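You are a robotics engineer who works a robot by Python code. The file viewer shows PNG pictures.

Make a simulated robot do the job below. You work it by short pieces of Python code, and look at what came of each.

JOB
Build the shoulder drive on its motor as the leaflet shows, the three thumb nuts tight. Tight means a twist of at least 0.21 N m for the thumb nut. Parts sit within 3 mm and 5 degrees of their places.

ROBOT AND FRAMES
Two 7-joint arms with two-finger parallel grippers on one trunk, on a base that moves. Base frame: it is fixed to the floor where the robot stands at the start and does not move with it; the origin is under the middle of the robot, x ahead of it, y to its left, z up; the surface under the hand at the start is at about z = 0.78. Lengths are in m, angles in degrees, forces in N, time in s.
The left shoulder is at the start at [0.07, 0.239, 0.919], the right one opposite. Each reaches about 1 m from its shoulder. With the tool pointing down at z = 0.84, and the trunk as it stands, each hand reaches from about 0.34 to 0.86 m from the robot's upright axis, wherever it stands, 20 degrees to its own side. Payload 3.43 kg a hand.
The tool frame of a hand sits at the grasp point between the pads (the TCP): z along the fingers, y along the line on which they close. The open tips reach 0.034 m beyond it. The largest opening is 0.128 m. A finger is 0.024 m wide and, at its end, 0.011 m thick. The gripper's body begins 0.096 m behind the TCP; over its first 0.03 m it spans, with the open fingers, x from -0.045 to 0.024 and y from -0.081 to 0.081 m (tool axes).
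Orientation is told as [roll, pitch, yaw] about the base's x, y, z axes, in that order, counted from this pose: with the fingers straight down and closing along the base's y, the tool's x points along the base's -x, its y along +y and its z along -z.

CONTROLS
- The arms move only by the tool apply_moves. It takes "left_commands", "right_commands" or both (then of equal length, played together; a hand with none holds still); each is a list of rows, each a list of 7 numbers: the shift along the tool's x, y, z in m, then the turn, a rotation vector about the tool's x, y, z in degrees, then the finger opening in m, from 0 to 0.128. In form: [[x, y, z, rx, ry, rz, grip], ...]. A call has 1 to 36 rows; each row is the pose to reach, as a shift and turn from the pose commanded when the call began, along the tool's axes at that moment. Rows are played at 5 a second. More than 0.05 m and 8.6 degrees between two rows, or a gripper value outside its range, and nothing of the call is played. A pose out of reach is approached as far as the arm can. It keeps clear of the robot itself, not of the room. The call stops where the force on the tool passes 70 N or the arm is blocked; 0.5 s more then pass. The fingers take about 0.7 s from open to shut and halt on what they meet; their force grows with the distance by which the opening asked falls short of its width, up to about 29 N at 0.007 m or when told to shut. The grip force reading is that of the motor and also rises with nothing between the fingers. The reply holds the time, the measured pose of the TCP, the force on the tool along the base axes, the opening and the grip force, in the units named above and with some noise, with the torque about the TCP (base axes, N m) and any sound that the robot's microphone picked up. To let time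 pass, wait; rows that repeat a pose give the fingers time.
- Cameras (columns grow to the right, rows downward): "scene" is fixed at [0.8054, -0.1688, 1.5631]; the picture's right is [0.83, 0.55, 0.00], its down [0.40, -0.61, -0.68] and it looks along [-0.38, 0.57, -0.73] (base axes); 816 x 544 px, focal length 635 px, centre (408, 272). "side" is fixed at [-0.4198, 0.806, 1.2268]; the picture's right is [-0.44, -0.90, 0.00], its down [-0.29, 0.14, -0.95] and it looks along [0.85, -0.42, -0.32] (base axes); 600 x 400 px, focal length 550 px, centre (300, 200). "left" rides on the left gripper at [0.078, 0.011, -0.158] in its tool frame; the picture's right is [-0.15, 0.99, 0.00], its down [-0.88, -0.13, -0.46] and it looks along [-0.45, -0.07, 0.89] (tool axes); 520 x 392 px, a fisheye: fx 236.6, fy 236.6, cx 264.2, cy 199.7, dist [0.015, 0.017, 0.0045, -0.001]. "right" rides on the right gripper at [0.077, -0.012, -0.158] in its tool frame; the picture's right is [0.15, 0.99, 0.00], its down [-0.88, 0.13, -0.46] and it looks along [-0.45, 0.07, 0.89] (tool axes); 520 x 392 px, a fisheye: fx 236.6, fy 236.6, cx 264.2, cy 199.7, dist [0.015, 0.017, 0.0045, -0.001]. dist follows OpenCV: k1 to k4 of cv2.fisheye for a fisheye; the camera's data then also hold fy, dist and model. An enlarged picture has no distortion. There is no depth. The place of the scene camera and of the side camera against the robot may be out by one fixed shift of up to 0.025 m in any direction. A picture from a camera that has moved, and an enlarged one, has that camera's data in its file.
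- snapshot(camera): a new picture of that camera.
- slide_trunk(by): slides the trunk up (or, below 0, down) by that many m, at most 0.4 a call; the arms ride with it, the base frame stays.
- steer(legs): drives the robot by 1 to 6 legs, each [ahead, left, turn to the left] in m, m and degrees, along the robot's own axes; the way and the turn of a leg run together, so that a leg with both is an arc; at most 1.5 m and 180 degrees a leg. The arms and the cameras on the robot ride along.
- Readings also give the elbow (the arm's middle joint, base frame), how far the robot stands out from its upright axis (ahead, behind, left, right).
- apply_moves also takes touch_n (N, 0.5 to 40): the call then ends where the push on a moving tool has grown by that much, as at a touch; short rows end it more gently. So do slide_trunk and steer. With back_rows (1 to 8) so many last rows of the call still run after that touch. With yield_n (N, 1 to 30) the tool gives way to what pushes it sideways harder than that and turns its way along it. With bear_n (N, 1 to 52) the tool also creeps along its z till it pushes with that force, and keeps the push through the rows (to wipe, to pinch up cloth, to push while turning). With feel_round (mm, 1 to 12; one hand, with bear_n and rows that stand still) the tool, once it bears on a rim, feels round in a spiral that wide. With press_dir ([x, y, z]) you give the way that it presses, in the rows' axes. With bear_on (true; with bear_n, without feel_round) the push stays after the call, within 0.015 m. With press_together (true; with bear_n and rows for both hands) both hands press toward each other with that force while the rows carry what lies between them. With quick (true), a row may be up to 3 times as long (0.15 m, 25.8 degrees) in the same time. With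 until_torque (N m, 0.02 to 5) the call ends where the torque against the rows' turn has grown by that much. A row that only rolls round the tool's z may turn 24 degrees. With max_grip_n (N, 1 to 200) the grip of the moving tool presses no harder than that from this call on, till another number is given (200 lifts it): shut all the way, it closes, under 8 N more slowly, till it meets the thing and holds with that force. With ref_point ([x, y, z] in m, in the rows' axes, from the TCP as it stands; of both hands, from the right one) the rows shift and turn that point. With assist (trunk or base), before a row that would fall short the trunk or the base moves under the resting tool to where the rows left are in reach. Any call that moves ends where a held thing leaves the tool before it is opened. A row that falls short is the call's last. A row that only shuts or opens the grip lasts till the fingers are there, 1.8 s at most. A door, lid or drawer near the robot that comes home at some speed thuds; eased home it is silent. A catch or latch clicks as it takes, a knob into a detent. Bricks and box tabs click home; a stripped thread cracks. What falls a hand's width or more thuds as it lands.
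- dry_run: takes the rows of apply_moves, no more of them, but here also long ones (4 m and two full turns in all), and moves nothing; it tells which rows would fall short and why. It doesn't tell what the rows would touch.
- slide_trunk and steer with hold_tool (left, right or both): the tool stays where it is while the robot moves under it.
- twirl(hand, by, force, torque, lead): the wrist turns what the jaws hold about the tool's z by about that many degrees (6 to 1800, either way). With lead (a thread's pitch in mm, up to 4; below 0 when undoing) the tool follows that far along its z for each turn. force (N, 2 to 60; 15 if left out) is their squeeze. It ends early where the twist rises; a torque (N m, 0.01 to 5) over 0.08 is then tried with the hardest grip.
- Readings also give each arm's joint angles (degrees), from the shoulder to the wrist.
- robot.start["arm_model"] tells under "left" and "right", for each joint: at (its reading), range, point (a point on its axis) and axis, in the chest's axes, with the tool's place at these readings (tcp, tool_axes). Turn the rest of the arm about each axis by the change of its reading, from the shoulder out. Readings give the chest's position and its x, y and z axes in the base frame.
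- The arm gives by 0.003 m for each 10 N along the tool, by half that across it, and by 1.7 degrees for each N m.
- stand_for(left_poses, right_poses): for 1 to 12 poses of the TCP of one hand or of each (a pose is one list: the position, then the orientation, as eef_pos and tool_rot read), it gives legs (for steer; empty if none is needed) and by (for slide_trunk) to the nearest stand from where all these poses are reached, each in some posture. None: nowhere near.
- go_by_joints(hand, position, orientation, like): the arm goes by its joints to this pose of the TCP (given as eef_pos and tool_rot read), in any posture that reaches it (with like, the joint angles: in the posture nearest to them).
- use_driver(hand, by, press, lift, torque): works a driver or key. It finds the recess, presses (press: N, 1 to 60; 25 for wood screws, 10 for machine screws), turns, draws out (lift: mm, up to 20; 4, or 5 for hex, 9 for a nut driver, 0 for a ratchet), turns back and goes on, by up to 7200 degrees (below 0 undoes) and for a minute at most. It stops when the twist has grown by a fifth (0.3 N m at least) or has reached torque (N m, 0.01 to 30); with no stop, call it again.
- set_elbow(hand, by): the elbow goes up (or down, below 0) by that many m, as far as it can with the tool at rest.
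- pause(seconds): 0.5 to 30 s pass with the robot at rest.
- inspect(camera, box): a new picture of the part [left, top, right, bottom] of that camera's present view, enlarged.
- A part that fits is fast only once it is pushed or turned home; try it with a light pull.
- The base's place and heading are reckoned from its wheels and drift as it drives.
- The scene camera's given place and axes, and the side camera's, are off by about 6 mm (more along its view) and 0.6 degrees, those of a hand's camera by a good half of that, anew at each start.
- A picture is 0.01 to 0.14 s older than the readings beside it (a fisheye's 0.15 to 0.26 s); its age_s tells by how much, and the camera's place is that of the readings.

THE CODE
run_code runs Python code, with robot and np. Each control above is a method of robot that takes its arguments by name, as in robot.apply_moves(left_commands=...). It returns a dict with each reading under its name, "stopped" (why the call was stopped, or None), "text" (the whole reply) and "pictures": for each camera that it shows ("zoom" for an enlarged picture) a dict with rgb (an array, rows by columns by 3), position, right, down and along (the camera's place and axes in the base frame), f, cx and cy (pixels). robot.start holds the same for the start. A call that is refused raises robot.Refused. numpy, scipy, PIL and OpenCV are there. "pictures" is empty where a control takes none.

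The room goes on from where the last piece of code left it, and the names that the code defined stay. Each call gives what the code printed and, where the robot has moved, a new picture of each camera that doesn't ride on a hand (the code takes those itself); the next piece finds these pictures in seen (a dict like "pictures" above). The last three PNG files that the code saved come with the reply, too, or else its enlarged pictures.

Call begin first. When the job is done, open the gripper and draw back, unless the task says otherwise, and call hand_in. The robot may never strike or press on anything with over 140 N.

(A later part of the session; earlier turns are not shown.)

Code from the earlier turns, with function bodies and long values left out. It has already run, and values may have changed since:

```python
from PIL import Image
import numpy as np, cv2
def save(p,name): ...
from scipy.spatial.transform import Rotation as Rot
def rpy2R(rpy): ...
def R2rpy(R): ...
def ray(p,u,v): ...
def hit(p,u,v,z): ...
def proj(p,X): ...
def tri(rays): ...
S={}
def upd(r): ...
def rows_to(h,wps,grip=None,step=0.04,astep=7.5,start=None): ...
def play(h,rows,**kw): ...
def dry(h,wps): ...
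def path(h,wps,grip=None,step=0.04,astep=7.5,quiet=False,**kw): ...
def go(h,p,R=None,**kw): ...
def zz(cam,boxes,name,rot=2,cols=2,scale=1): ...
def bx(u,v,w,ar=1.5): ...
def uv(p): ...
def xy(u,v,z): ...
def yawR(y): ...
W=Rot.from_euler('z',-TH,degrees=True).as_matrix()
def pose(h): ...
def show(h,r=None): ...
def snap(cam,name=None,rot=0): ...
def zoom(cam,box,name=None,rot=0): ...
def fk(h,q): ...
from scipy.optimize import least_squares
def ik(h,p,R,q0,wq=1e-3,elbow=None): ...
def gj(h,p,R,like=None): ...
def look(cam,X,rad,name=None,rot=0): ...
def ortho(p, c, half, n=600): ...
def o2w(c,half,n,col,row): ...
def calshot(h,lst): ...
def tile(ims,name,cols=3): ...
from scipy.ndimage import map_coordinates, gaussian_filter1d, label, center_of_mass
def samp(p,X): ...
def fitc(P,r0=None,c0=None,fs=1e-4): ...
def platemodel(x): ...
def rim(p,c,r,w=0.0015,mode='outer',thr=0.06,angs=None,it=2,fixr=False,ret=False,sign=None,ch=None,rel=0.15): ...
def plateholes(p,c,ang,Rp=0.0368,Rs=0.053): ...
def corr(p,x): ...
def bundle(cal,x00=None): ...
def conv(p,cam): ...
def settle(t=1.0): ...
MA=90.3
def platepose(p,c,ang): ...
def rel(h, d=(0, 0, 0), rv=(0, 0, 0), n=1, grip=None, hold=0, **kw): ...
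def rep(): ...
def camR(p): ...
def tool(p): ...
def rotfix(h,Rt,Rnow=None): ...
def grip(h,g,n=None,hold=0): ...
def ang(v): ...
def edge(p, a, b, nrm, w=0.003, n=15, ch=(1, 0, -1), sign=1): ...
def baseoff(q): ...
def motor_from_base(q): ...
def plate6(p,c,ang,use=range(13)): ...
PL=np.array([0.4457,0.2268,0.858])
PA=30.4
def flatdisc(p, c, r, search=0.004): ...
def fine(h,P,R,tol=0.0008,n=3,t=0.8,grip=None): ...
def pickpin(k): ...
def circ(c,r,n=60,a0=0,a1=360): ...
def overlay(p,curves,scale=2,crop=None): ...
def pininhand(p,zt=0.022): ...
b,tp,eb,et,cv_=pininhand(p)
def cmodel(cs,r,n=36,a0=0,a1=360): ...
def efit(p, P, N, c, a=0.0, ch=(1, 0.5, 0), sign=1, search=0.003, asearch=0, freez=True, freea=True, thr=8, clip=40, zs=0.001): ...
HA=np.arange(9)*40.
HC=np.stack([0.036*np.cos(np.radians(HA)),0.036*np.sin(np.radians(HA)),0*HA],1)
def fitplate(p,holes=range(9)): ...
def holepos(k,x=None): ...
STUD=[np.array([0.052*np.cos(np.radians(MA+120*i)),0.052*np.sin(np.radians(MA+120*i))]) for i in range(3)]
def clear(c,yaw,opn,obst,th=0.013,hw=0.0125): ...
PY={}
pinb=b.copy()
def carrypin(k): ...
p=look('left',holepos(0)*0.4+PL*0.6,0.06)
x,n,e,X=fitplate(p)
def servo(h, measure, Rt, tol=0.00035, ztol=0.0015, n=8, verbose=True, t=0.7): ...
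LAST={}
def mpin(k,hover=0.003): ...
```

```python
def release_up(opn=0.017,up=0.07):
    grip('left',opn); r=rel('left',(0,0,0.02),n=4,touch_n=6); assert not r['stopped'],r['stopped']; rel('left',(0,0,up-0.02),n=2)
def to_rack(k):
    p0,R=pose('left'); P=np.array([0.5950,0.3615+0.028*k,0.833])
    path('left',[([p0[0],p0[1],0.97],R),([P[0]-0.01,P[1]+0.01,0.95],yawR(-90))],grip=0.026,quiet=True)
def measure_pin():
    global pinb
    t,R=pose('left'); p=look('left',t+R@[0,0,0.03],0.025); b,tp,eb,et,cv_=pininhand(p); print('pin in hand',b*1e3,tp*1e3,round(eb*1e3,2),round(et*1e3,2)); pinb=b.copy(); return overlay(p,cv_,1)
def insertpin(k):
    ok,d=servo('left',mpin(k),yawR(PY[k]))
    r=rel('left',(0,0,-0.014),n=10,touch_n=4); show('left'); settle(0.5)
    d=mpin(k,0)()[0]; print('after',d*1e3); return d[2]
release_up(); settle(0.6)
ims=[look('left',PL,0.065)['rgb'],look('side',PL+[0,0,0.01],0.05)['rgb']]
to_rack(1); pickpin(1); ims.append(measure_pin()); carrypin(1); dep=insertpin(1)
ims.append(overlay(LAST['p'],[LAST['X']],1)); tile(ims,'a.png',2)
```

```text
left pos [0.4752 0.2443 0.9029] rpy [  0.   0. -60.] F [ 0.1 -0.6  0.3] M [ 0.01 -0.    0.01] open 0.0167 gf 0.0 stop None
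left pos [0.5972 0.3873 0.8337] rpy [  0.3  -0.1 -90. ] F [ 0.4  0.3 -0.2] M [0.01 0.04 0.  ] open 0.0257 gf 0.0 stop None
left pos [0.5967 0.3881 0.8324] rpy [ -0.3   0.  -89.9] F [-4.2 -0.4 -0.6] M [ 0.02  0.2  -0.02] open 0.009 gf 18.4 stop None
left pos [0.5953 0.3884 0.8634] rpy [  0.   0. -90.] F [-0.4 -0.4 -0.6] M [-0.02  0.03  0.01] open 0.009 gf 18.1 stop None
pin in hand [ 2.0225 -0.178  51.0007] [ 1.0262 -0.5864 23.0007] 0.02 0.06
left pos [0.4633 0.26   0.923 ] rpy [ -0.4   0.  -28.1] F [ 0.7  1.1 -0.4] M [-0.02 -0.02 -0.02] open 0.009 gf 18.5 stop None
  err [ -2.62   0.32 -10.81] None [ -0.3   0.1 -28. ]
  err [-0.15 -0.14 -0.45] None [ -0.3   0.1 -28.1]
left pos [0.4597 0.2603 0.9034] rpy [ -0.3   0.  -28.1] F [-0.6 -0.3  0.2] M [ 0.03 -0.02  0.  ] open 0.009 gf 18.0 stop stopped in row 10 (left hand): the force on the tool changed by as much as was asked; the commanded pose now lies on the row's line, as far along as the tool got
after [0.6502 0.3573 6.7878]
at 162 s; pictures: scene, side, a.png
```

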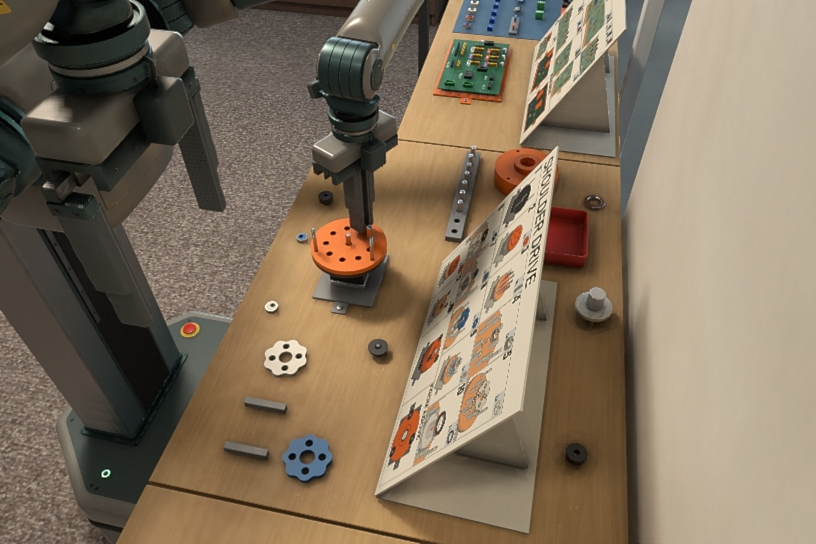

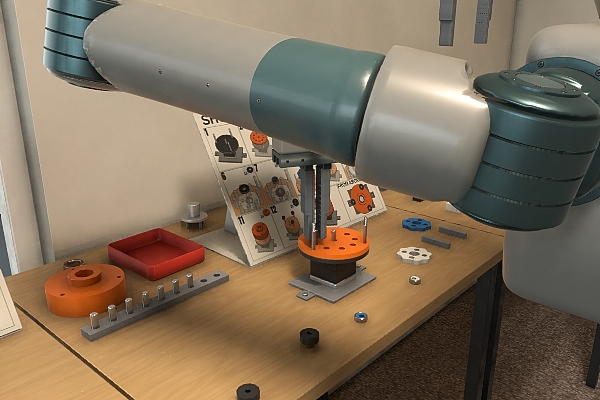

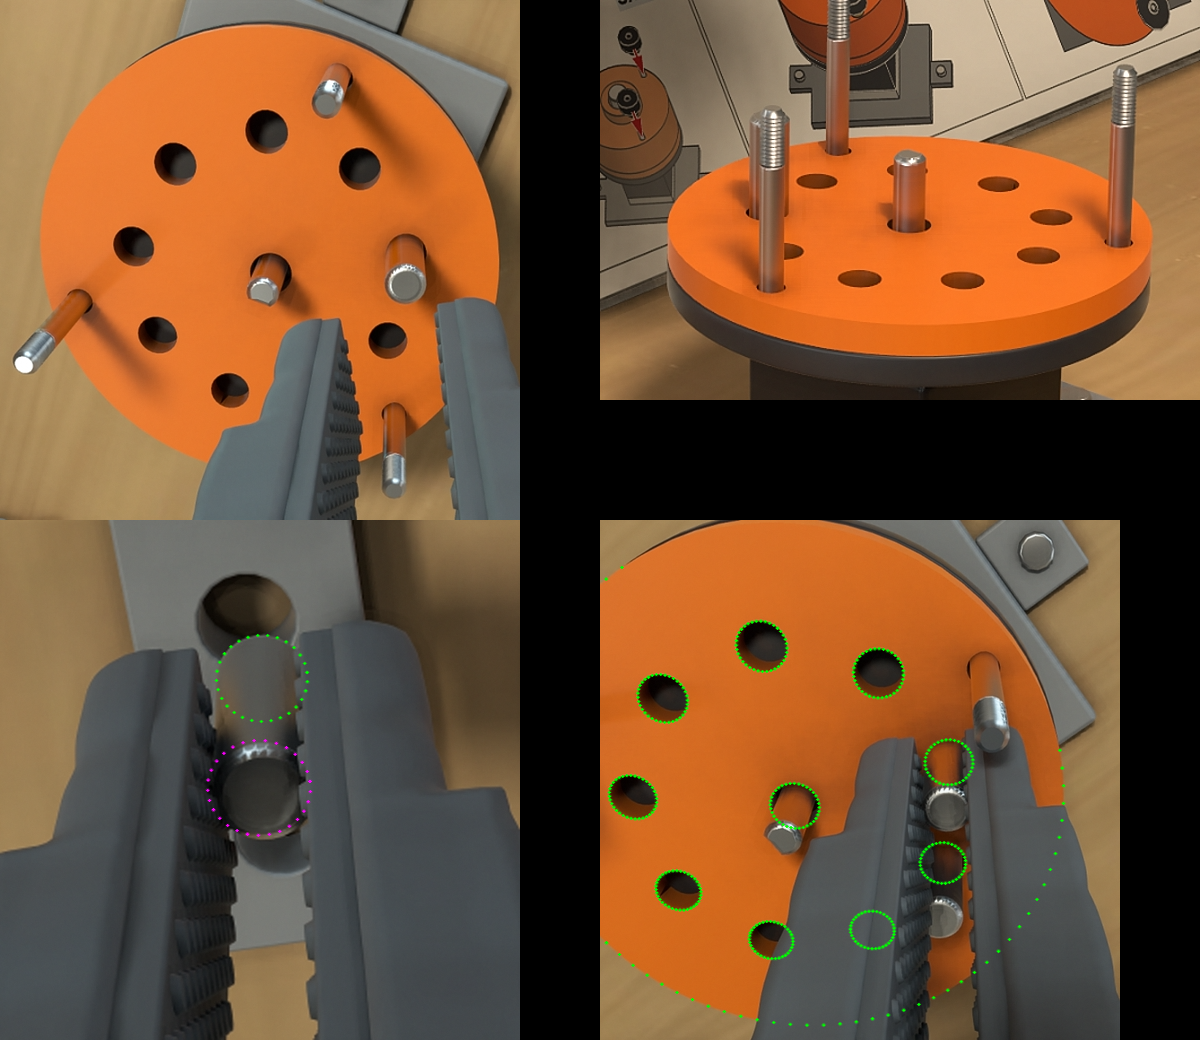

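```python
def pininhand(p,zb=0.052,zt=0.022):
    t,R=tool(p); yaw=ang(R[:,0])
    cb,rb,eb,Pb=rim(p,t+R@[0,0,zb],0.005,0.0025,mode='max',thr=0.03,angs=yaw+np.linspace(-60,60,25),it=3,fixr=True,ret=True)
    ct,rt,et,Pt=rim(p,t+R@[0,0,zt],0.005,0.0025,mode='max',thr=0.03,angs=yaw+180+np.linspace(-45,45,25),it=3,fixr=True,ret=True)
    return R.T@(cb-t),R.T@(ct-t),eb,et,[circ(cb,0.005,30),circ(ct,0.005,30)]
def pickpin(k):
    P=np.array([0.5948,0.3615+0.028*k,0.833]); R=yawR(-90)
    go('left',P+[0,0,0.022],R,grip=0.026,quiet=True); settle(0.6); fine('left',P+[0,0,0.022],R,n=1,tol=0.0015)
    r=rel('left',P-pose('left')[0],n=4,touch_n=4); settle(0.5)
    assert not r['stopped']
    fine('left',P,R,n=3,tol=0.0009,t=0.5)
    grip('left',0.0,20,hold=1)
    assert 0.007<S['left_opening']<0.011
    r=rel('left',(0,0,0.03),n=6); settle(0.6)
def dopin(k,ims):
    to_rack(k); pickpin(k); ims.append(measure_pin())
    assert abs(pinb[1])<0.0008 and abs(pinb[0])<0.004
    carrypin(k); dep=insertpin(k); ims.append(overlay(LAST['p'],[LAST['X']],1))
    assert dep>0.0065,dep
    release_up()
release_up(); ims=[]
try:
    for k in (2,3,4): dopin(k,ims)
finally: tile(ims,'a.png',2)
```

```text
left pos [0.4599 0.2603 0.903 ] rpy [  0.   -0.2 -28.1] F [ 0.2 -0.6  0.4] M [-0.   -0.01  0.04] open 0.0169 gf 0.0 stop None
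left pos [0.5957 0.4176 0.8334] rpy [  0.    0.1 -89.8] F [ 0.1 -0.1  1.9] M [0.07 0.02 0.01] open 0.0088 gf 18.5 stop None
pin in hand [ 0.5414  0.1283 52.0017] [-0.2646 -0.1522 21.9991] 0.02 0.02
left pos [0.4337 0.2584 0.9211] rpy [-0.1  0.2 29.8] F [-0.2  0.2 -0.2] M [ 0.    0.03 -0.01] open 0.0088 gf 18.9 stop None
  err [-0.95  1.37 -7.4 ] None [-0.1  0.2 29.9]
  err [-0.36  0.51 -0.68] None [-0.1  0.1 29.8]
  err [ 0.29 -0.23 -0.07] None [-0.2  0.2 29.8]
  err [ 0.26 -0.18 -0.17] None [-0.2  0.2 29.8]
left pos [0.4333 0.2603 0.9033] rpy [-0.1  0.3 29.7] F [-0.4  0.7 -0.6] M [ 0.04 -0.01 -0.01] open 0.0088 gf 18.9 stop stopped in row 10 (left hand): the force on the tool changed by as much as was asked; the commanded pose now lies on the row's line, as far along as the tool got
after [0.4116 0.629  7.3487]
left pos [0.4329 0.2603 0.9035] rpy [ 0.1  0.2 29.8] F [-0.1  0.4  0. ] M [ 0.01 -0.   -0.01] open 0.0169 gf 0.2 stop None
left pos [0.5948 0.4458 0.8329] rpy [ -0.1   0.1 -89.9] F [-2.3 -0.2 -0.6] M [ 0.02  0.12 -0.01] open 0.0089 gf 18.2 stop None
pin in hand [ 1.0636 -0.2524 52.0002] [ 0.1149 -0.2379 21.9997] 0.02 0.04
left pos [0.416  0.2438 0.9229] rpy [  -0.2    0.  -119.9] F [-0.7  0.1 -0.3] M [-0.   -0.03  0.01] open 0.0089 gf 18.6 stop None
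  err [-1.39  0.2  -9.05] None [  -0.1    0.  -119.9]
  err [ 0.24  0.67 -0.77] None [  -0.2    0.  -119.9]
  err [ 0.18  0.65 -0.71] None [  -0.2    0.  -119.9]
  err [ 0.17  0.65 -0.7 ] None [  -0.2    0.  -119.9]
  err [-0.37  0.6  -0.26] None [  -0.3    0.1 -119.8]
  err [ 0.21  0.18 -0.59] None [  -0.1    0.  -119.9]
left pos [0.4144 0.2434 0.9024] rpy [  -0.2    0.  -119.9] F [ 0.8 -0.6 -0.5] M [ 0.01 -0.01 -0.01] open 0.0089 gf 18.5 stop stopped in row 10 (left hand): the force on the tool changed by as much as was asked; the commanded pose now lies on the row's line, as far along as the tool got
after [ 0.4216 -0.1835  8.3401]
left pos [0.4142 0.2432 0.9028] rpy [  -0.3    0.  -119.9] F [ 0.4  0.2 -0.7] M [0.02 0.05 0.  ] open 0.0166 gf 0.1 stop None
left pos [0.5942 0.4736 0.8332] rpy [ -0.2   0.  -90.1] F [ 0.   0.  -0.2] M [-0.   -0.01  0.01] open 0.0089 gf 18.9 stop None
pin in hand [ 0.066  -0.1152 52.0005] [-0.844  -0.1362 21.9986] 0.02 0.02
left pos [0.4096 0.215  0.9189] rpy [ -0.    0.2 -88.1] F [ 0.2  0.2 -0.1] M [ 0.02 -0.03 -0.01] open 0.0089 gf 18.6 stop None
  err [ 0.04  3.94 -5.83] None [ -0.1   0.2 -88. ]
  err [-0.33  0.13 -2.53] None [ -0.1   0.1 -88. ]
  err [-0.08  0.3  -0.59] None [ -0.1   0.2 -88. ]
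left pos [0.4116 0.2211 0.9042] rpy [  0.1   0.2 -88.1] F [-0.2  0.2  4.3] M [-0.01  0.01  0.05] open 0.0089 gf 19.2 stop None
after [-0.4303 -0.2303  7.8563]
left pos [0.4114 0.2209 0.9045] rpy [ -0.1   0.2 -88.1] F [-0.2  0.6 -0.2] M [-0.04  0.01  0.  ] open 0.017 gf 0.0 stop None
at 248 s; pictures: scene, side, a.png
```

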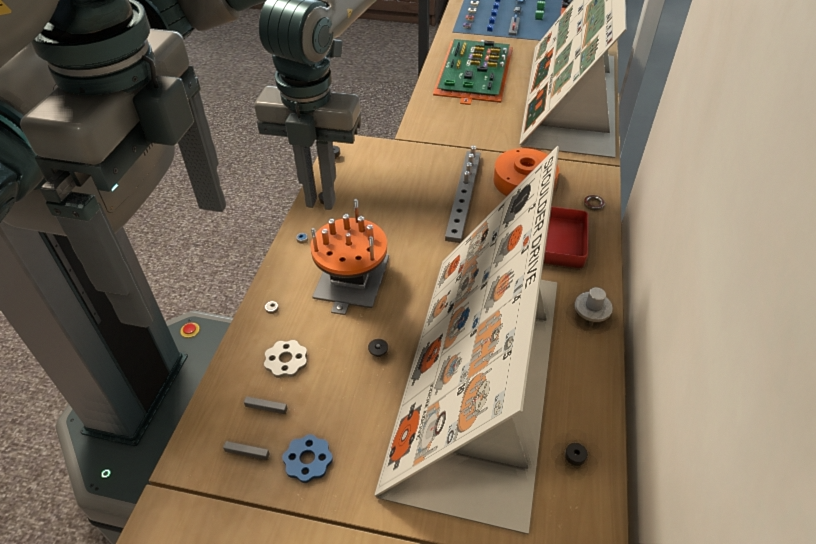

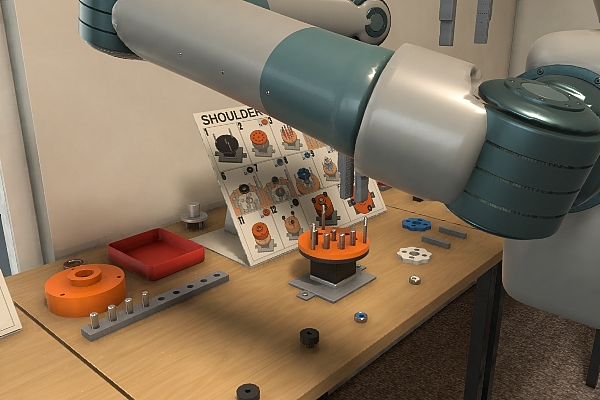

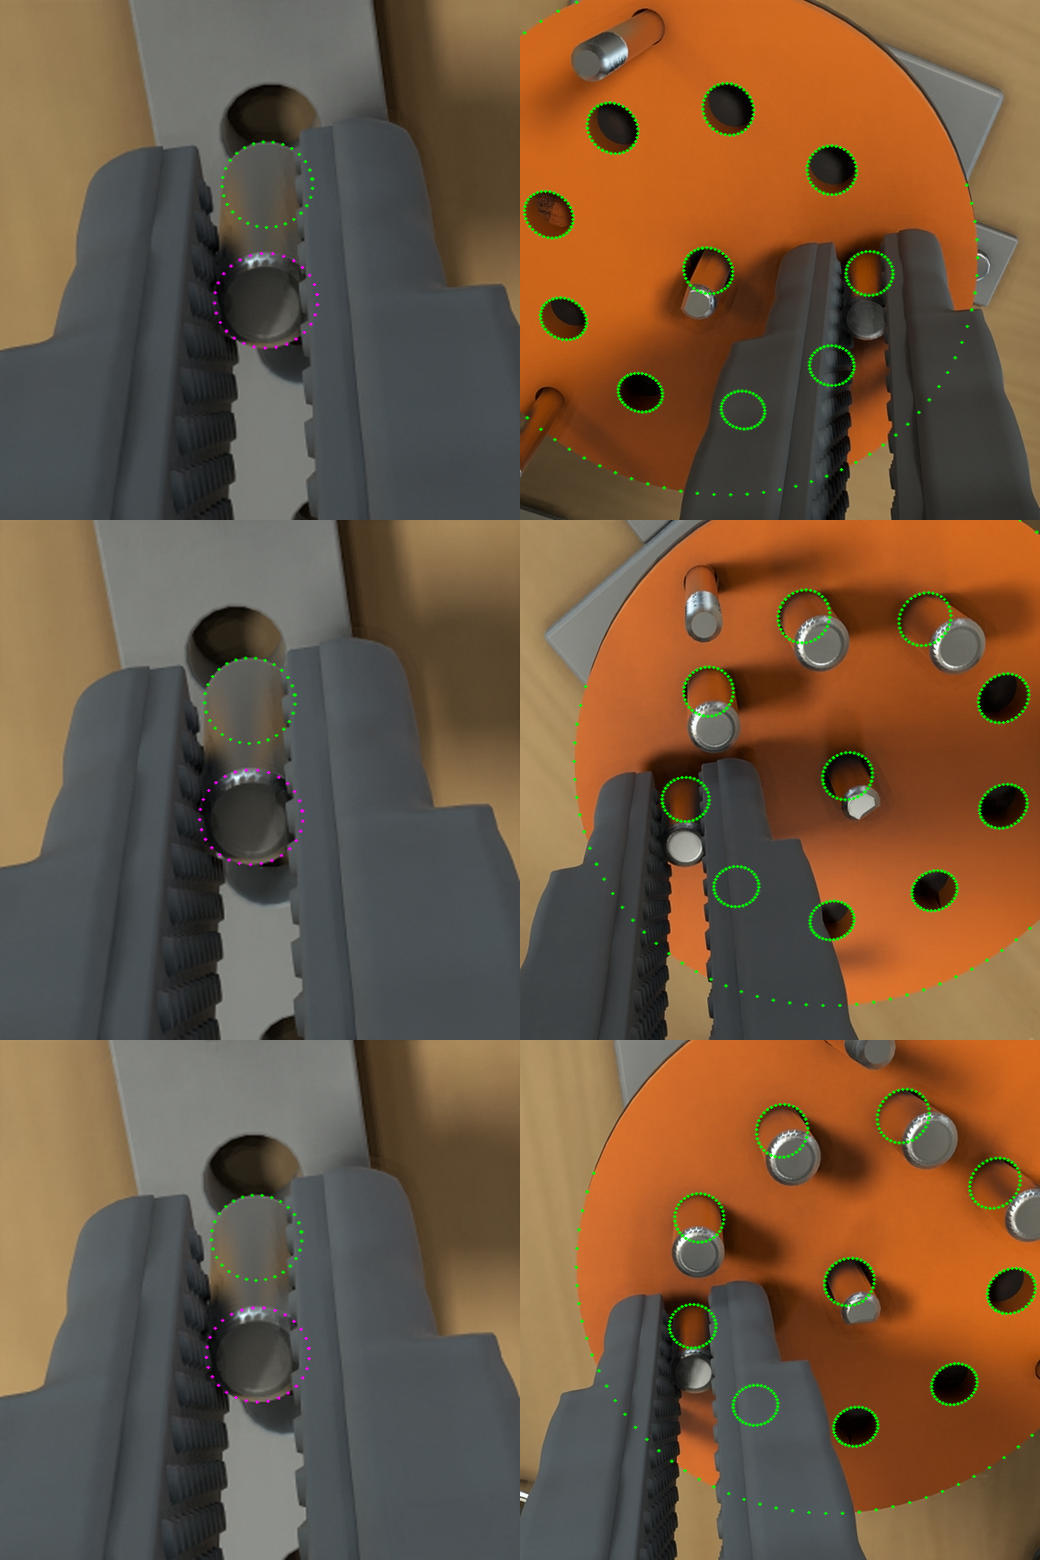

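```python
_mp=measure_pin
def measure_pin():
    global pinb
    im=_mp(); pinb[0]-=0.00025; return im
ims=[]
try:
    for k in (5,6): dopin(k,ims)
finally: tile(ims,'a.png',2)
```

```text
left pos [0.5935 0.5016 0.8331] rpy [  0.2   0.1 -90.3] F [-0.1  0.5 -0.8] M [ 0.03 -0.02  0.01] open 0.0086 gf 17.6 stop None
pin in hand [ 0.6583  0.071  52.003 ] [-0.1677 -0.2846 21.9982] 0.02 0.03
left pos [0.4227 0.1994 0.9232] rpy [ -0.2   0.1 -30. ] F [-0.5  0.1  0.2] M [-0.01  0.01  0.01] open 0.0086 gf 18.8 stop None
  err [-0.04  0.07 -8.94] None [ -0.2   0.1 -30. ]
  err [-1.    1.79 -1.23] None [ -0.1   0.  -30. ]
  err [-0.36 -0.12 -0.47] None [ -0.1  -0.1 -30. ]
  err [-0.67  0.1   0.39] None [ -0.1  -0.1 -30. ]
  err [-0.67  0.12  0.34] None [ -0.1  -0.1 -30. ]
  err [ 0.58 -0.22  0.54] None [ -0.2  -0.  -29.9]
  err [ 0.58 -0.2   0.57] None [ -0.2   0.  -29.9]
  err [-0.18 -0.28  1.64] None [ -0.2  -0.  -30. ]
left pos [0.4241 0.1987 0.9022] rpy [ -0.2   0.  -30. ] F [ 0.3 -0.   0.1] M [ 0.    0.01 -0.02] open 0.0086 gf 18.0 stop stopped in row 10 (left hand): the force on the tool changed by as much as was asked; the commanded pose now lies on the row's line, as far along as the tool got
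after [-0.4278  0.3598  8.1985]
left pos [0.4239 0.1977 0.9023] rpy [ -0.2   0.1 -30. ] F [ 0.4 -0.1  0.9] M [0.01 0.01 0.02] open 0.0168 gf 0.1 stop None
left pos [0.5936 0.5302 0.8327] rpy [ -0.1  -0.1 -89.8] F [-3.6  0.6 -0.1] M [0.02 0.1  0.  ] open 0.0088 gf 20.3 stop None
pin in hand [ 0.1388 -0.2666 51.9995] [-0.92   -0.2572 22.0002] 0.02 0.03
left pos [0.4441 0.1893 0.9264] rpy [-0.1  0.  -0.2] F [ 0.2 -0.2 -0.5] M [-0.01 -0.02  0.03] open 0.0088 gf 19.9 stop None
  err [  1.44   1.7  -11.7 ] None [-0.1  0.  -0.1]
  err [ 1.4   0.15 -0.36] None [-0.2 -0.  -0.3]
  err [-0.35 -0.07 -0.22] None [-0.2 -0.  -0.2]
  err [0.1 0.1 0.5] None [-0.1  0.  -0.2]
left pos [0.4468 0.1896 0.9027] rpy [-0.1 -0.1 -0.2] F [0.4 0.1 3.7] M [ 0.02 -0.04 -0.05] open 0.0088 gf 19.9 stop None
after [-0.5088  0.4795  8.482 ]
left pos [0.4465 0.1892 0.903 ] rpy [ 0.   0.  -0.2] F [ 0.2 -0.7  0.3] M [-0.03  0.01  0.02] open 0.0165 gf 0.1 stop None
at 307 s; pictures: scene, side, a.png
```

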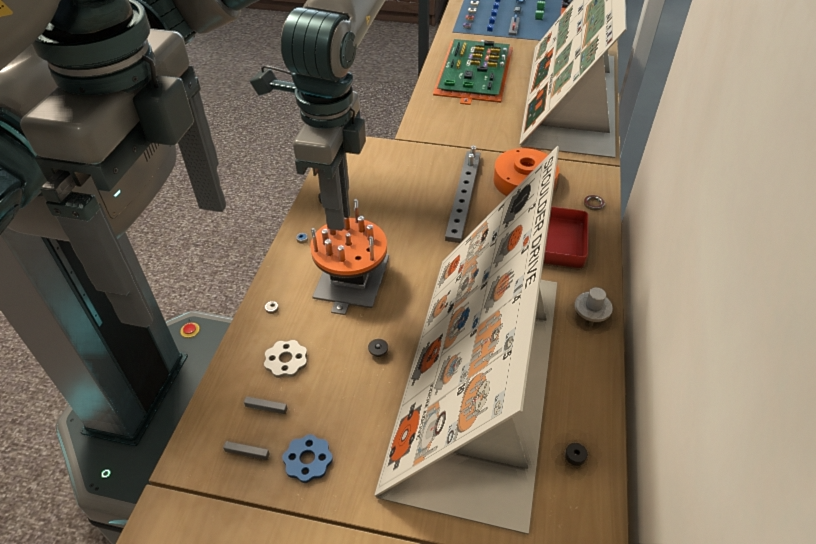

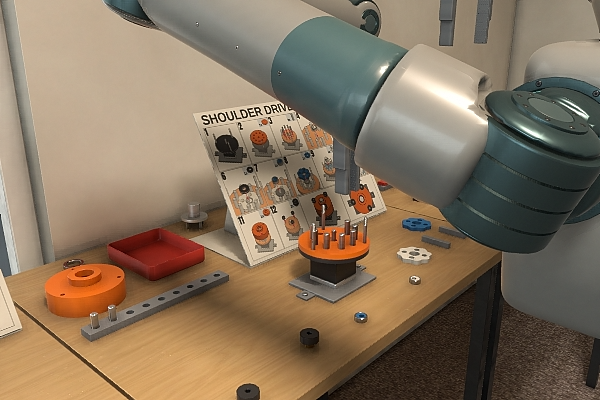

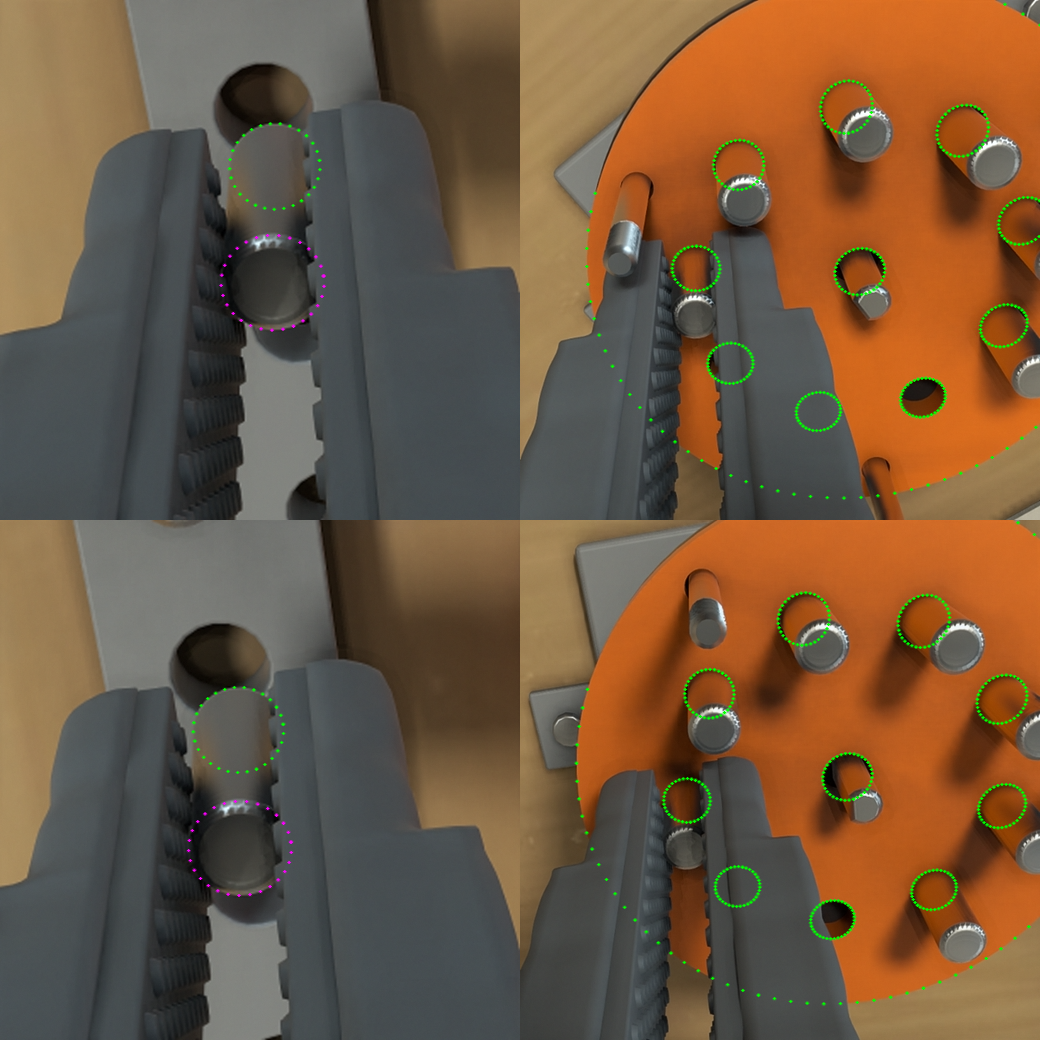

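```python
def pickpin(k):
    P=np.array([0.5937,0.3615+0.028*k,0.833]); R=yawR(-90)
    go('left',P+[0,0,0.022],R,grip=0.024,quiet=True); settle(0.6); fine('left',P+[0,0,0.022],R,n=1,tol=0.0015)
    r=rel('left',P-pose('left')[0],n=4,touch_n=4); settle(0.5)
    assert not r['stopped']
    fine('left',P,R,n=3,tol=0.0009,t=0.5)
    grip('left',0.0,20,hold=1)
    assert 0.007<S['left_opening']<0.011
    r=rel('left',(0,0,0.03),n=6); settle(0.6)
ims=[]
try:
    for k in (7,8): dopin(k,ims)
finally: tile(ims,'a.png',2)
go('left',[0.47,0.227,0.97],yawR(0),grip=0.1); settle()
pa=look('left',PL+[0,0,0.01],0.066,'b.png'); look('side',PL+[0,0,0.01],0.05,'c.png');
```

```text
left pos [0.5931 0.5583 0.8329] rpy [ -0.1  -0.1 -90. ] F [ 0.1 -0.1  0.5] M [ 0.02 -0.01 -0.02] open 0.0088 gf 19.0 stop None
pin in hand [ 0.751  -0.0032 52.0012] [ 0.0306 -0.1734 22.0002] 0.02 0.03
left pos [0.471  0.2001 0.9232] rpy [ 0.1  0.  32.2] F [ 0.5  0.8 -0.4] M [ 0.01 -0.    0.05] open 0.0088 gf 19.6 stop None
  err [-1.26 -0.06 -9.21] None [ 0.1  0.  32.4]
  err [ 0.37  0.43 -0.36] None [ 0.1  0.1 32. ]
  err [ 0.32  0.38 -0.47] None [ 0.1  0.1 32. ]
  err [-0.2  -0.7  -0.76] None [ 0.   0.1 31.9]
  err [-0.17  0.48  0.18] None [ 0.1  0.1 31.9]
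  err [ 0.23 -0.43 -0.94] None [ 0.2  0.  31.8]
  err [-0.51 -0.47 -0.96] None [ 0.2  0.  31.9]
  err [ 0.7  -0.09 -1.15] None [ 0.1  0.  31.9]
left pos [0.4685 0.1991 0.9042] rpy [ 0.1  0.1 32. ] F [ 1.2  0.5 -0.7] M [ 0.02 -0.01 -0.02] open 0.0088 gf 19.7 stop stopped in row 10 (left hand): the force on the tool changed by as much as was asked; the commanded pose now lies on the row's line, as far along as the tool got
after [0.4694 0.0344 7.2732]
left pos [0.4679 0.1989 0.9044] rpy [ 0.  -0.4 31.9] F [-0.3 -0.8 -0.7] M [ 0.03  0.02 -0.03] open 0.0167 gf 0.1 stop None
left pos [0.5927 0.5863 0.8325] rpy [ -0.    0.2 -90.4] F [-1.2 -0.2  0. ] M [ 0.01  0.04 -0.02] open 0.0089 gf 19.9 stop None
pin in hand [-0.0386 -0.1222 52.0003] [-1.0457 -0.1592 21.9965] 0.02 0.02
left pos [0.4812 0.2202 0.9226] rpy [  0.4  -0.1 -89.7] F [-0.3  0.4  0.2] M [0.   0.   0.02] open 0.0085 gf 19.0 stop None
  err [ 0.19  0.87 -7.9 ] None [  0.3  -0.1 -89.8]
  err [-0.42 -0.23 -1.38] None [  0.2  -0.1 -89.8]
  err [-0.1  -0.13 -0.27] None [  0.3  -0.1 -89.8]
left pos [0.4807 0.2206 0.9035] rpy [  0.4  -0.1 -89.7] F [0.2 1.  0.1] M [-0.02  0.02 -0.02] open 0.0085 gf 19.1 stop stopped in row 10 (left hand): the force on the tool changed by as much as was asked; the commanded pose now lies on the row's line, as far along as the tool got
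after [ 0.3299 -0.055   7.7385]
left pos [0.4808 0.223  0.903 ] rpy [  0.4   0.  -89.7] F [-0.7 -0.2 -0.3] M [-0.04  0.01  0.  ] open 0.0165 gf 0.0 stop None
left pos [0.4695 0.2262 0.9695] rpy [-0.1  0.1 -0.3] F [ 0.5 -0.2  0. ] M [-0.   -0.03 -0.03] open 0.1004 gf 0.1 stop None
at 373 s; pictures: scene, side, a.png, b.png, c.png
```

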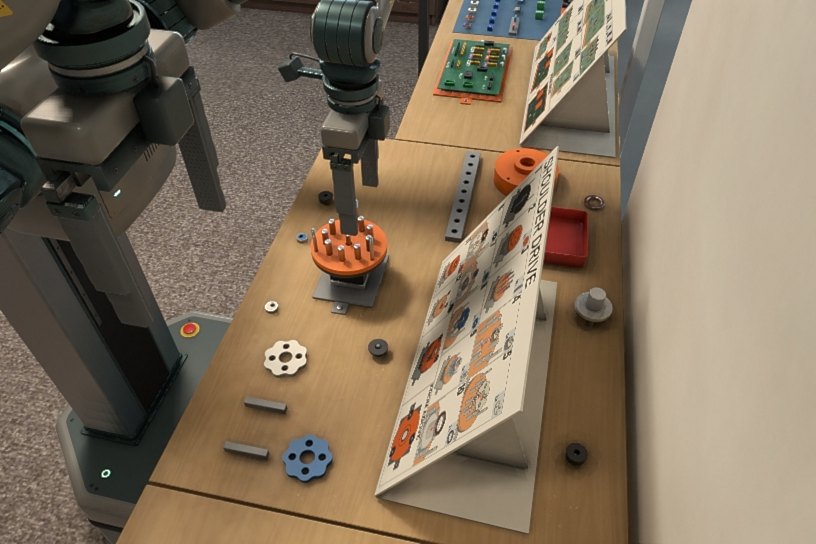

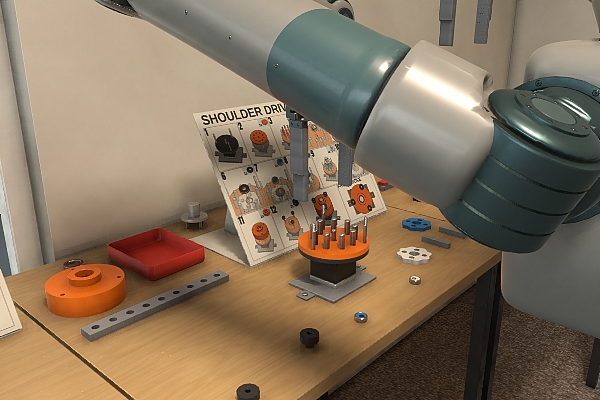

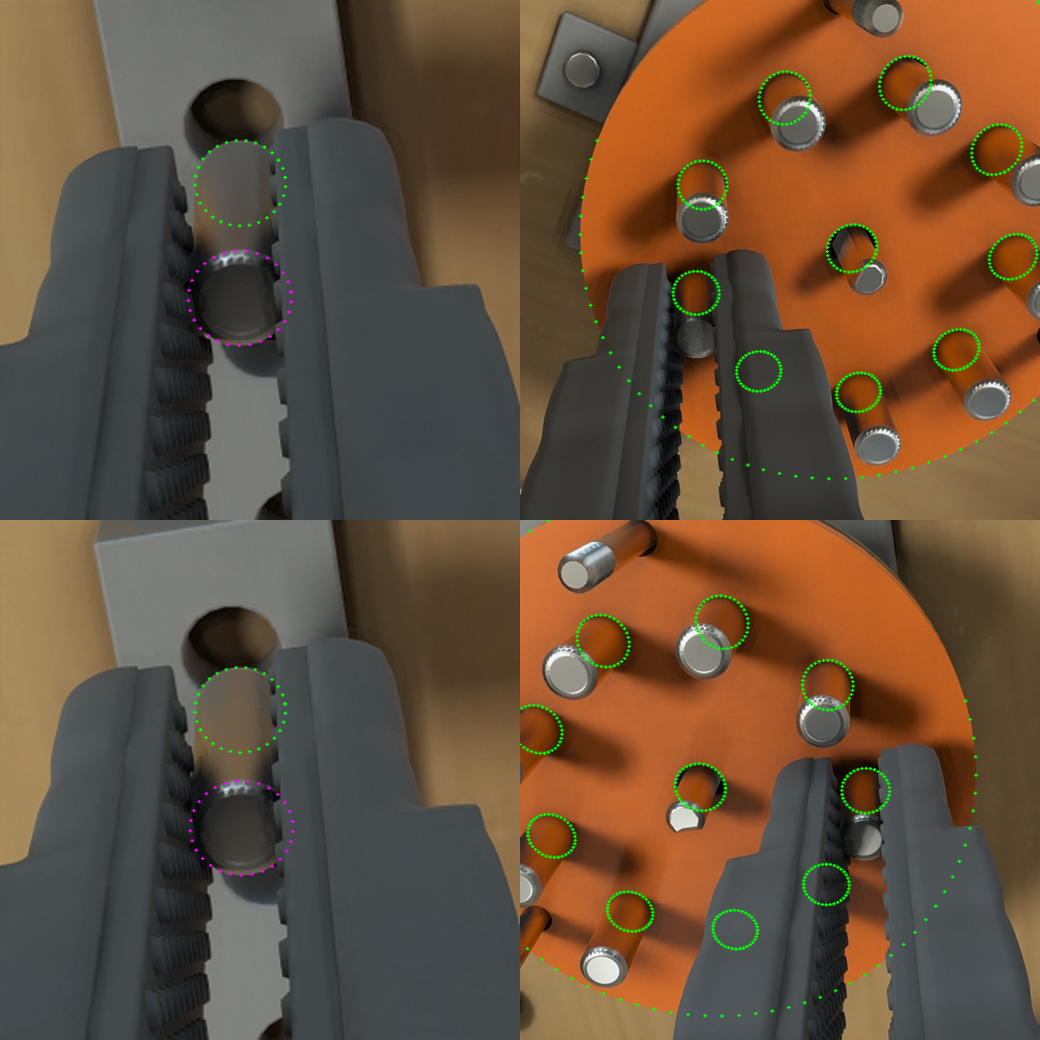

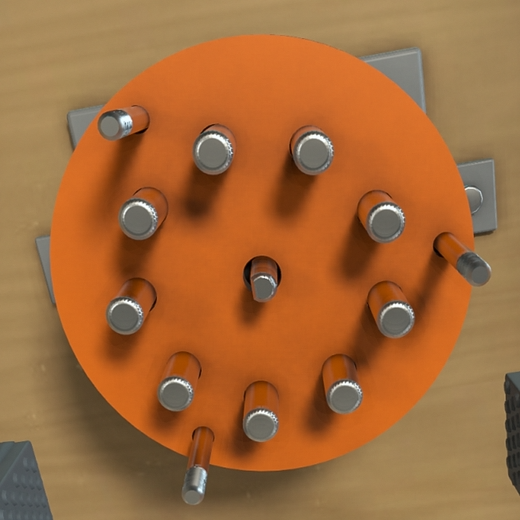

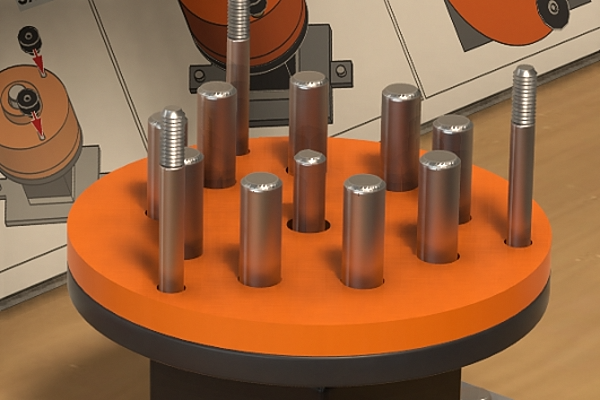

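```python
print(S['left_joint angles'],W@S['left_elbow'])
x,n,e,X=fitplate(pa); print(x,n,e)
tile([ortho(pa,[x[0],x[1],z],0.045,600) for z in (0.881,)]+[ortho(look('left',[x[0],x[1],0.874],0.012),[x[0],x[1],0.875],0.008,600)],'a.png')
go('right',[0.42,-0.25,1.2],yawR(0))
path('left',[([0.40,0.16,0.97],yawR(0)),([0.385,0.125,0.93],yawR(0))],grip=0.06); settle(); print(S['left_joint angles'])
p=snap('left','b.png')
```

```text
[116.3, 18.6, -102.2, 115.6, 111.5, -76.7, 91.5] [0.4465 0.5609 1.272 ]
[ 0.4454  0.2273  0.8566 30.4632] 244 0.044596078204718705
right pos [ 0.4209 -0.2494  1.2001] rpy [ 0.3 -0.1 -0.1] F [ 0.  -0.4  0.6] M [-0.04  0.04 -0.01] open 0.1279 gf 0.0 stop None
left pos [0.3854 0.1236 0.9317] rpy [ 0.3 -0.2  0.2] F [-0.3  0.9 -0.6] M [0.01 0.02 0.  ] open 0.0602 gf 0.1 stop None
[116.7, 1.9, -102.2, 118.0, 109.4, -68.8, 109.9]
at 377 s; pictures: scene, side, a.png, b.png
```

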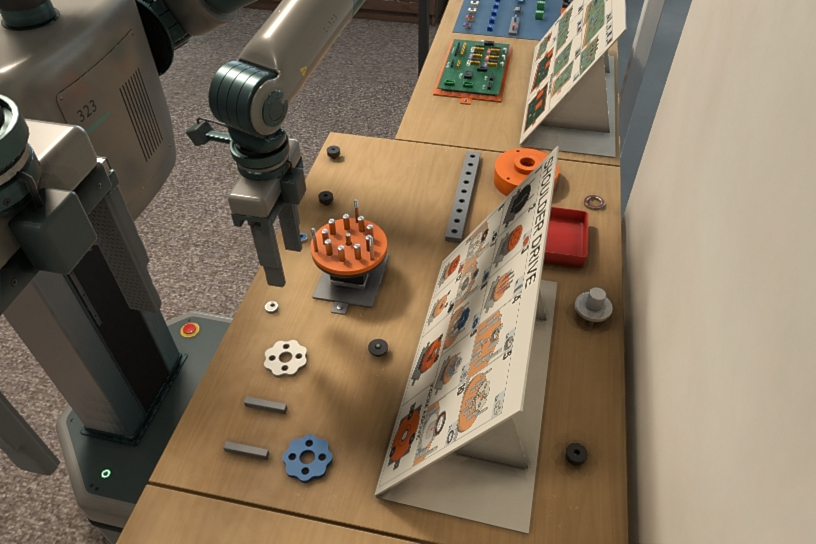

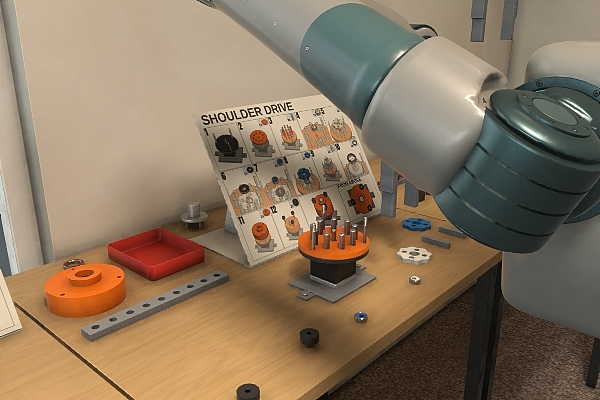

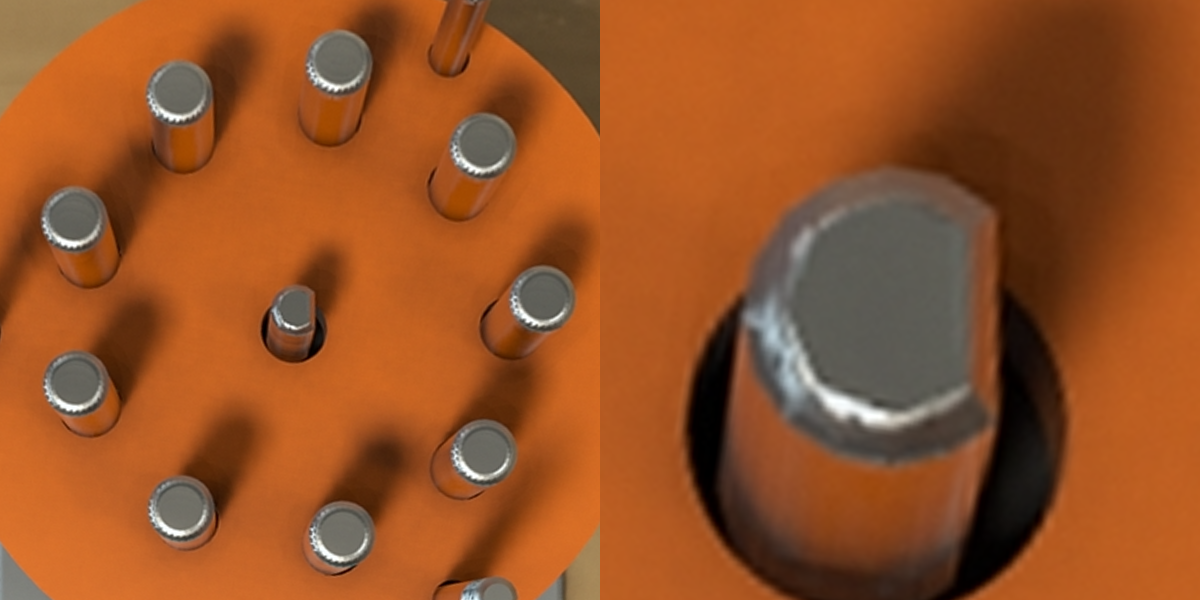

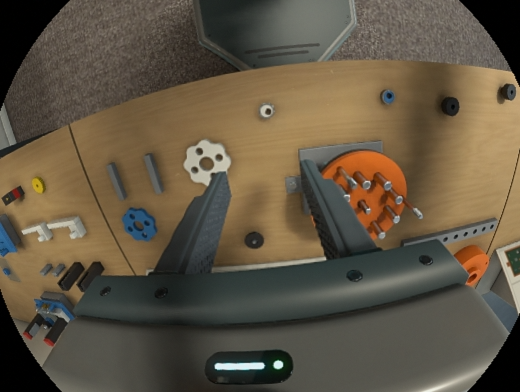

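```python
Ew=hit(p,266,110,0.790);Eb=hit(p,388,96,0.790);Dw=hit(p,207,163,0.790);Db=hit(p,139,224,0.79);Sp=hit(p,254,240,0.797);print(Ew,Eb,Dw,Db,Sp)
go('left',[Ew[0]+0.045,Ew[1]-0.02,0.87],yawR(0),grip=0.06); settle(); print(S['left_joint angles'])
e1=look('left',Ew,0.02); d1=look('left',Dw,0.045)
tile([ortho(e1,Ew,0.014,700),ortho(d1,Dw,0.04,700)],'a.png')
```

```text
[0.3387 0.1322 0.79  ] [0.3332 0.2926 0.79  ] [0.3945 0.0456 0.79  ] [ 0.4739 -0.0954  0.79  ] [0.5212 0.088  0.797 ]
left pos [0.3823 0.1138 0.8689] rpy [-0.2  0.   0.3] F [-0.1 -0.2  0.2] M [-0.05  0.02  0.03] open 0.0602 gf 0.0 stop None
[111.5, -1.3, -107.2, 118.0, 101.8, -64.8, 113.9]
at 379 s; pictures: scene, side, a.png
```

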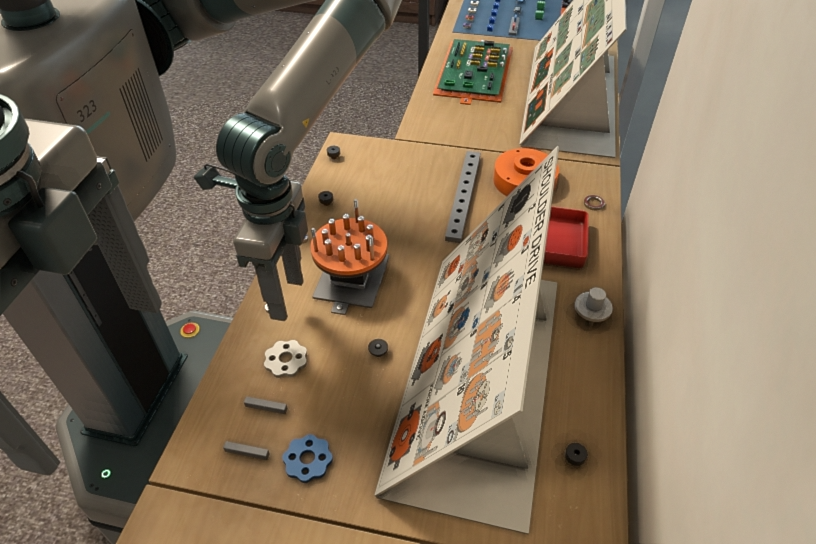

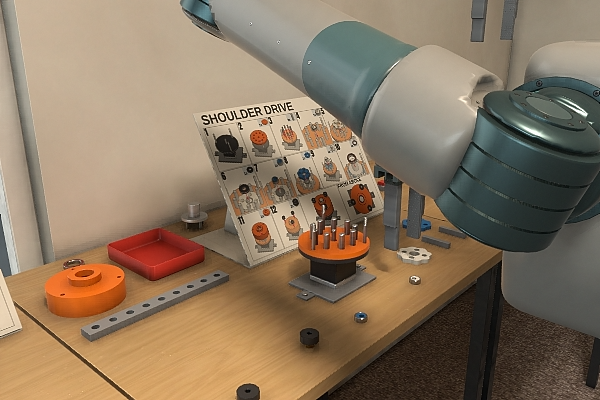

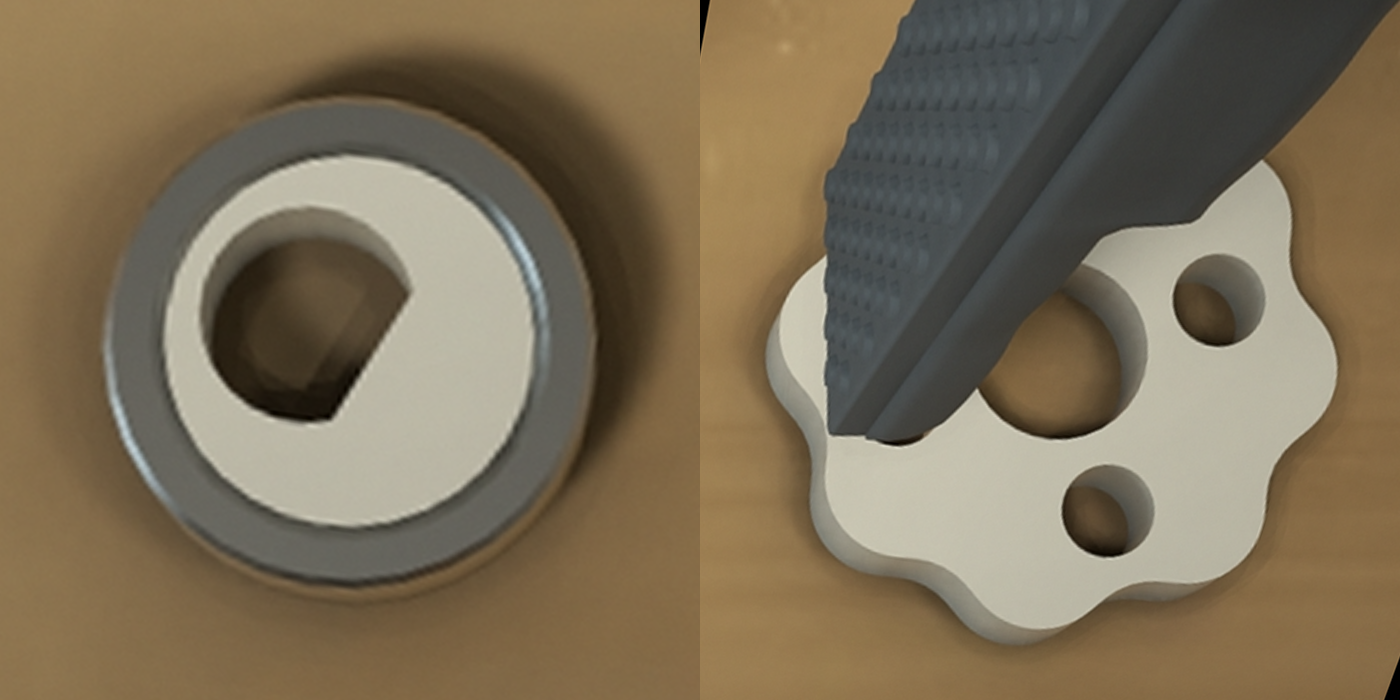

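```python
def dshape(r,f,n=48):
    a0=np.degrees(np.arccos(f/r)); P,N=cmodel([[0,0,0]],r,n,a0+8,360-a0-8); h=np.sqrt(r*r-f*f)*0.8; y=np.linspace(-h,h,n//2)
    return np.r_[P,np.stack([f+0*y,y,0*y],1)],np.r_[N,np.tile([1.,0,0],(len(y),1))]
def eccmodel(side,r=0.0043,f=0.0032,rc=0.0075,e=0.002):
    P,N=dshape(r,f); P2,N2=cmodel([[side*e,0,0]],rc,60); return np.r_[P,P2],np.r_[N,-N2]
g0=o2w(Ew,0.014,700,307,314)
print(rim(e1,Ew,0.0075,0.0006,mode='max',sign=-1)[:2],rim(e1,g0,0.0043,0.0006,mode='outer',sign=1,angs=np.linspace(-121+60,-121+300,40))[:2])
EWm=eccmodel(1,0.00428,0.00325,0.00745)
xe,n,e,X=efit(e1,*EWm,g0,-121,ch=(1,1,1),search=0.001,asearch=4,freez=False); print(xe,n,e)
Image.fromarray(overlay(e1,[X])).save('a.png')
def cen(x,side=1): return x[:3]+side*0.002*np.array([np.cos(np.radians(x[3])),np.sin(np.radians(x[3])),0])
gy=xe[3]-(-89.7); C=cen(xe)
path('left',[([C[0],C[1],0.87],yawR(gy)),([C[0],C[1],0.835],yawR(gy))],grip=0.034); settle()
p=look('left',C,0.03); xe,n,e,X=efit(p,*EWm,xe[:3],xe[3],ch=(1,1,1),search=0.003,asearch=2,freez=False); print(xe,n,e,tool(p)[0],cen(xe))
Image.fromarray(overlay(p,[X])).save('b.png')
```

```text
(array([0.3391, 0.1323, 0.79  ]), np.float64(0.007393003340894746)) (array([0.3401, 0.1339, 0.79  ]), np.float64(0.004309579169237577))
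[   0.3402    0.134     0.79   -122.6739] 122 0.04287298162567671
left pos [0.3402 0.1311 0.8366] rpy [ -0.2  -0.  -33. ] F [-1.3 -0.3 -0.2] M [0.02 0.   0.  ] open 0.0342 gf 0.0 stop None
[   0.3404    0.1345    0.79   -121.8938] 103 0.04541192027704262 [0.3399 0.131  0.8353] [0.3393 0.1328 0.79  ]
at 382 s; pictures: scene, side, a.png, b.png
```

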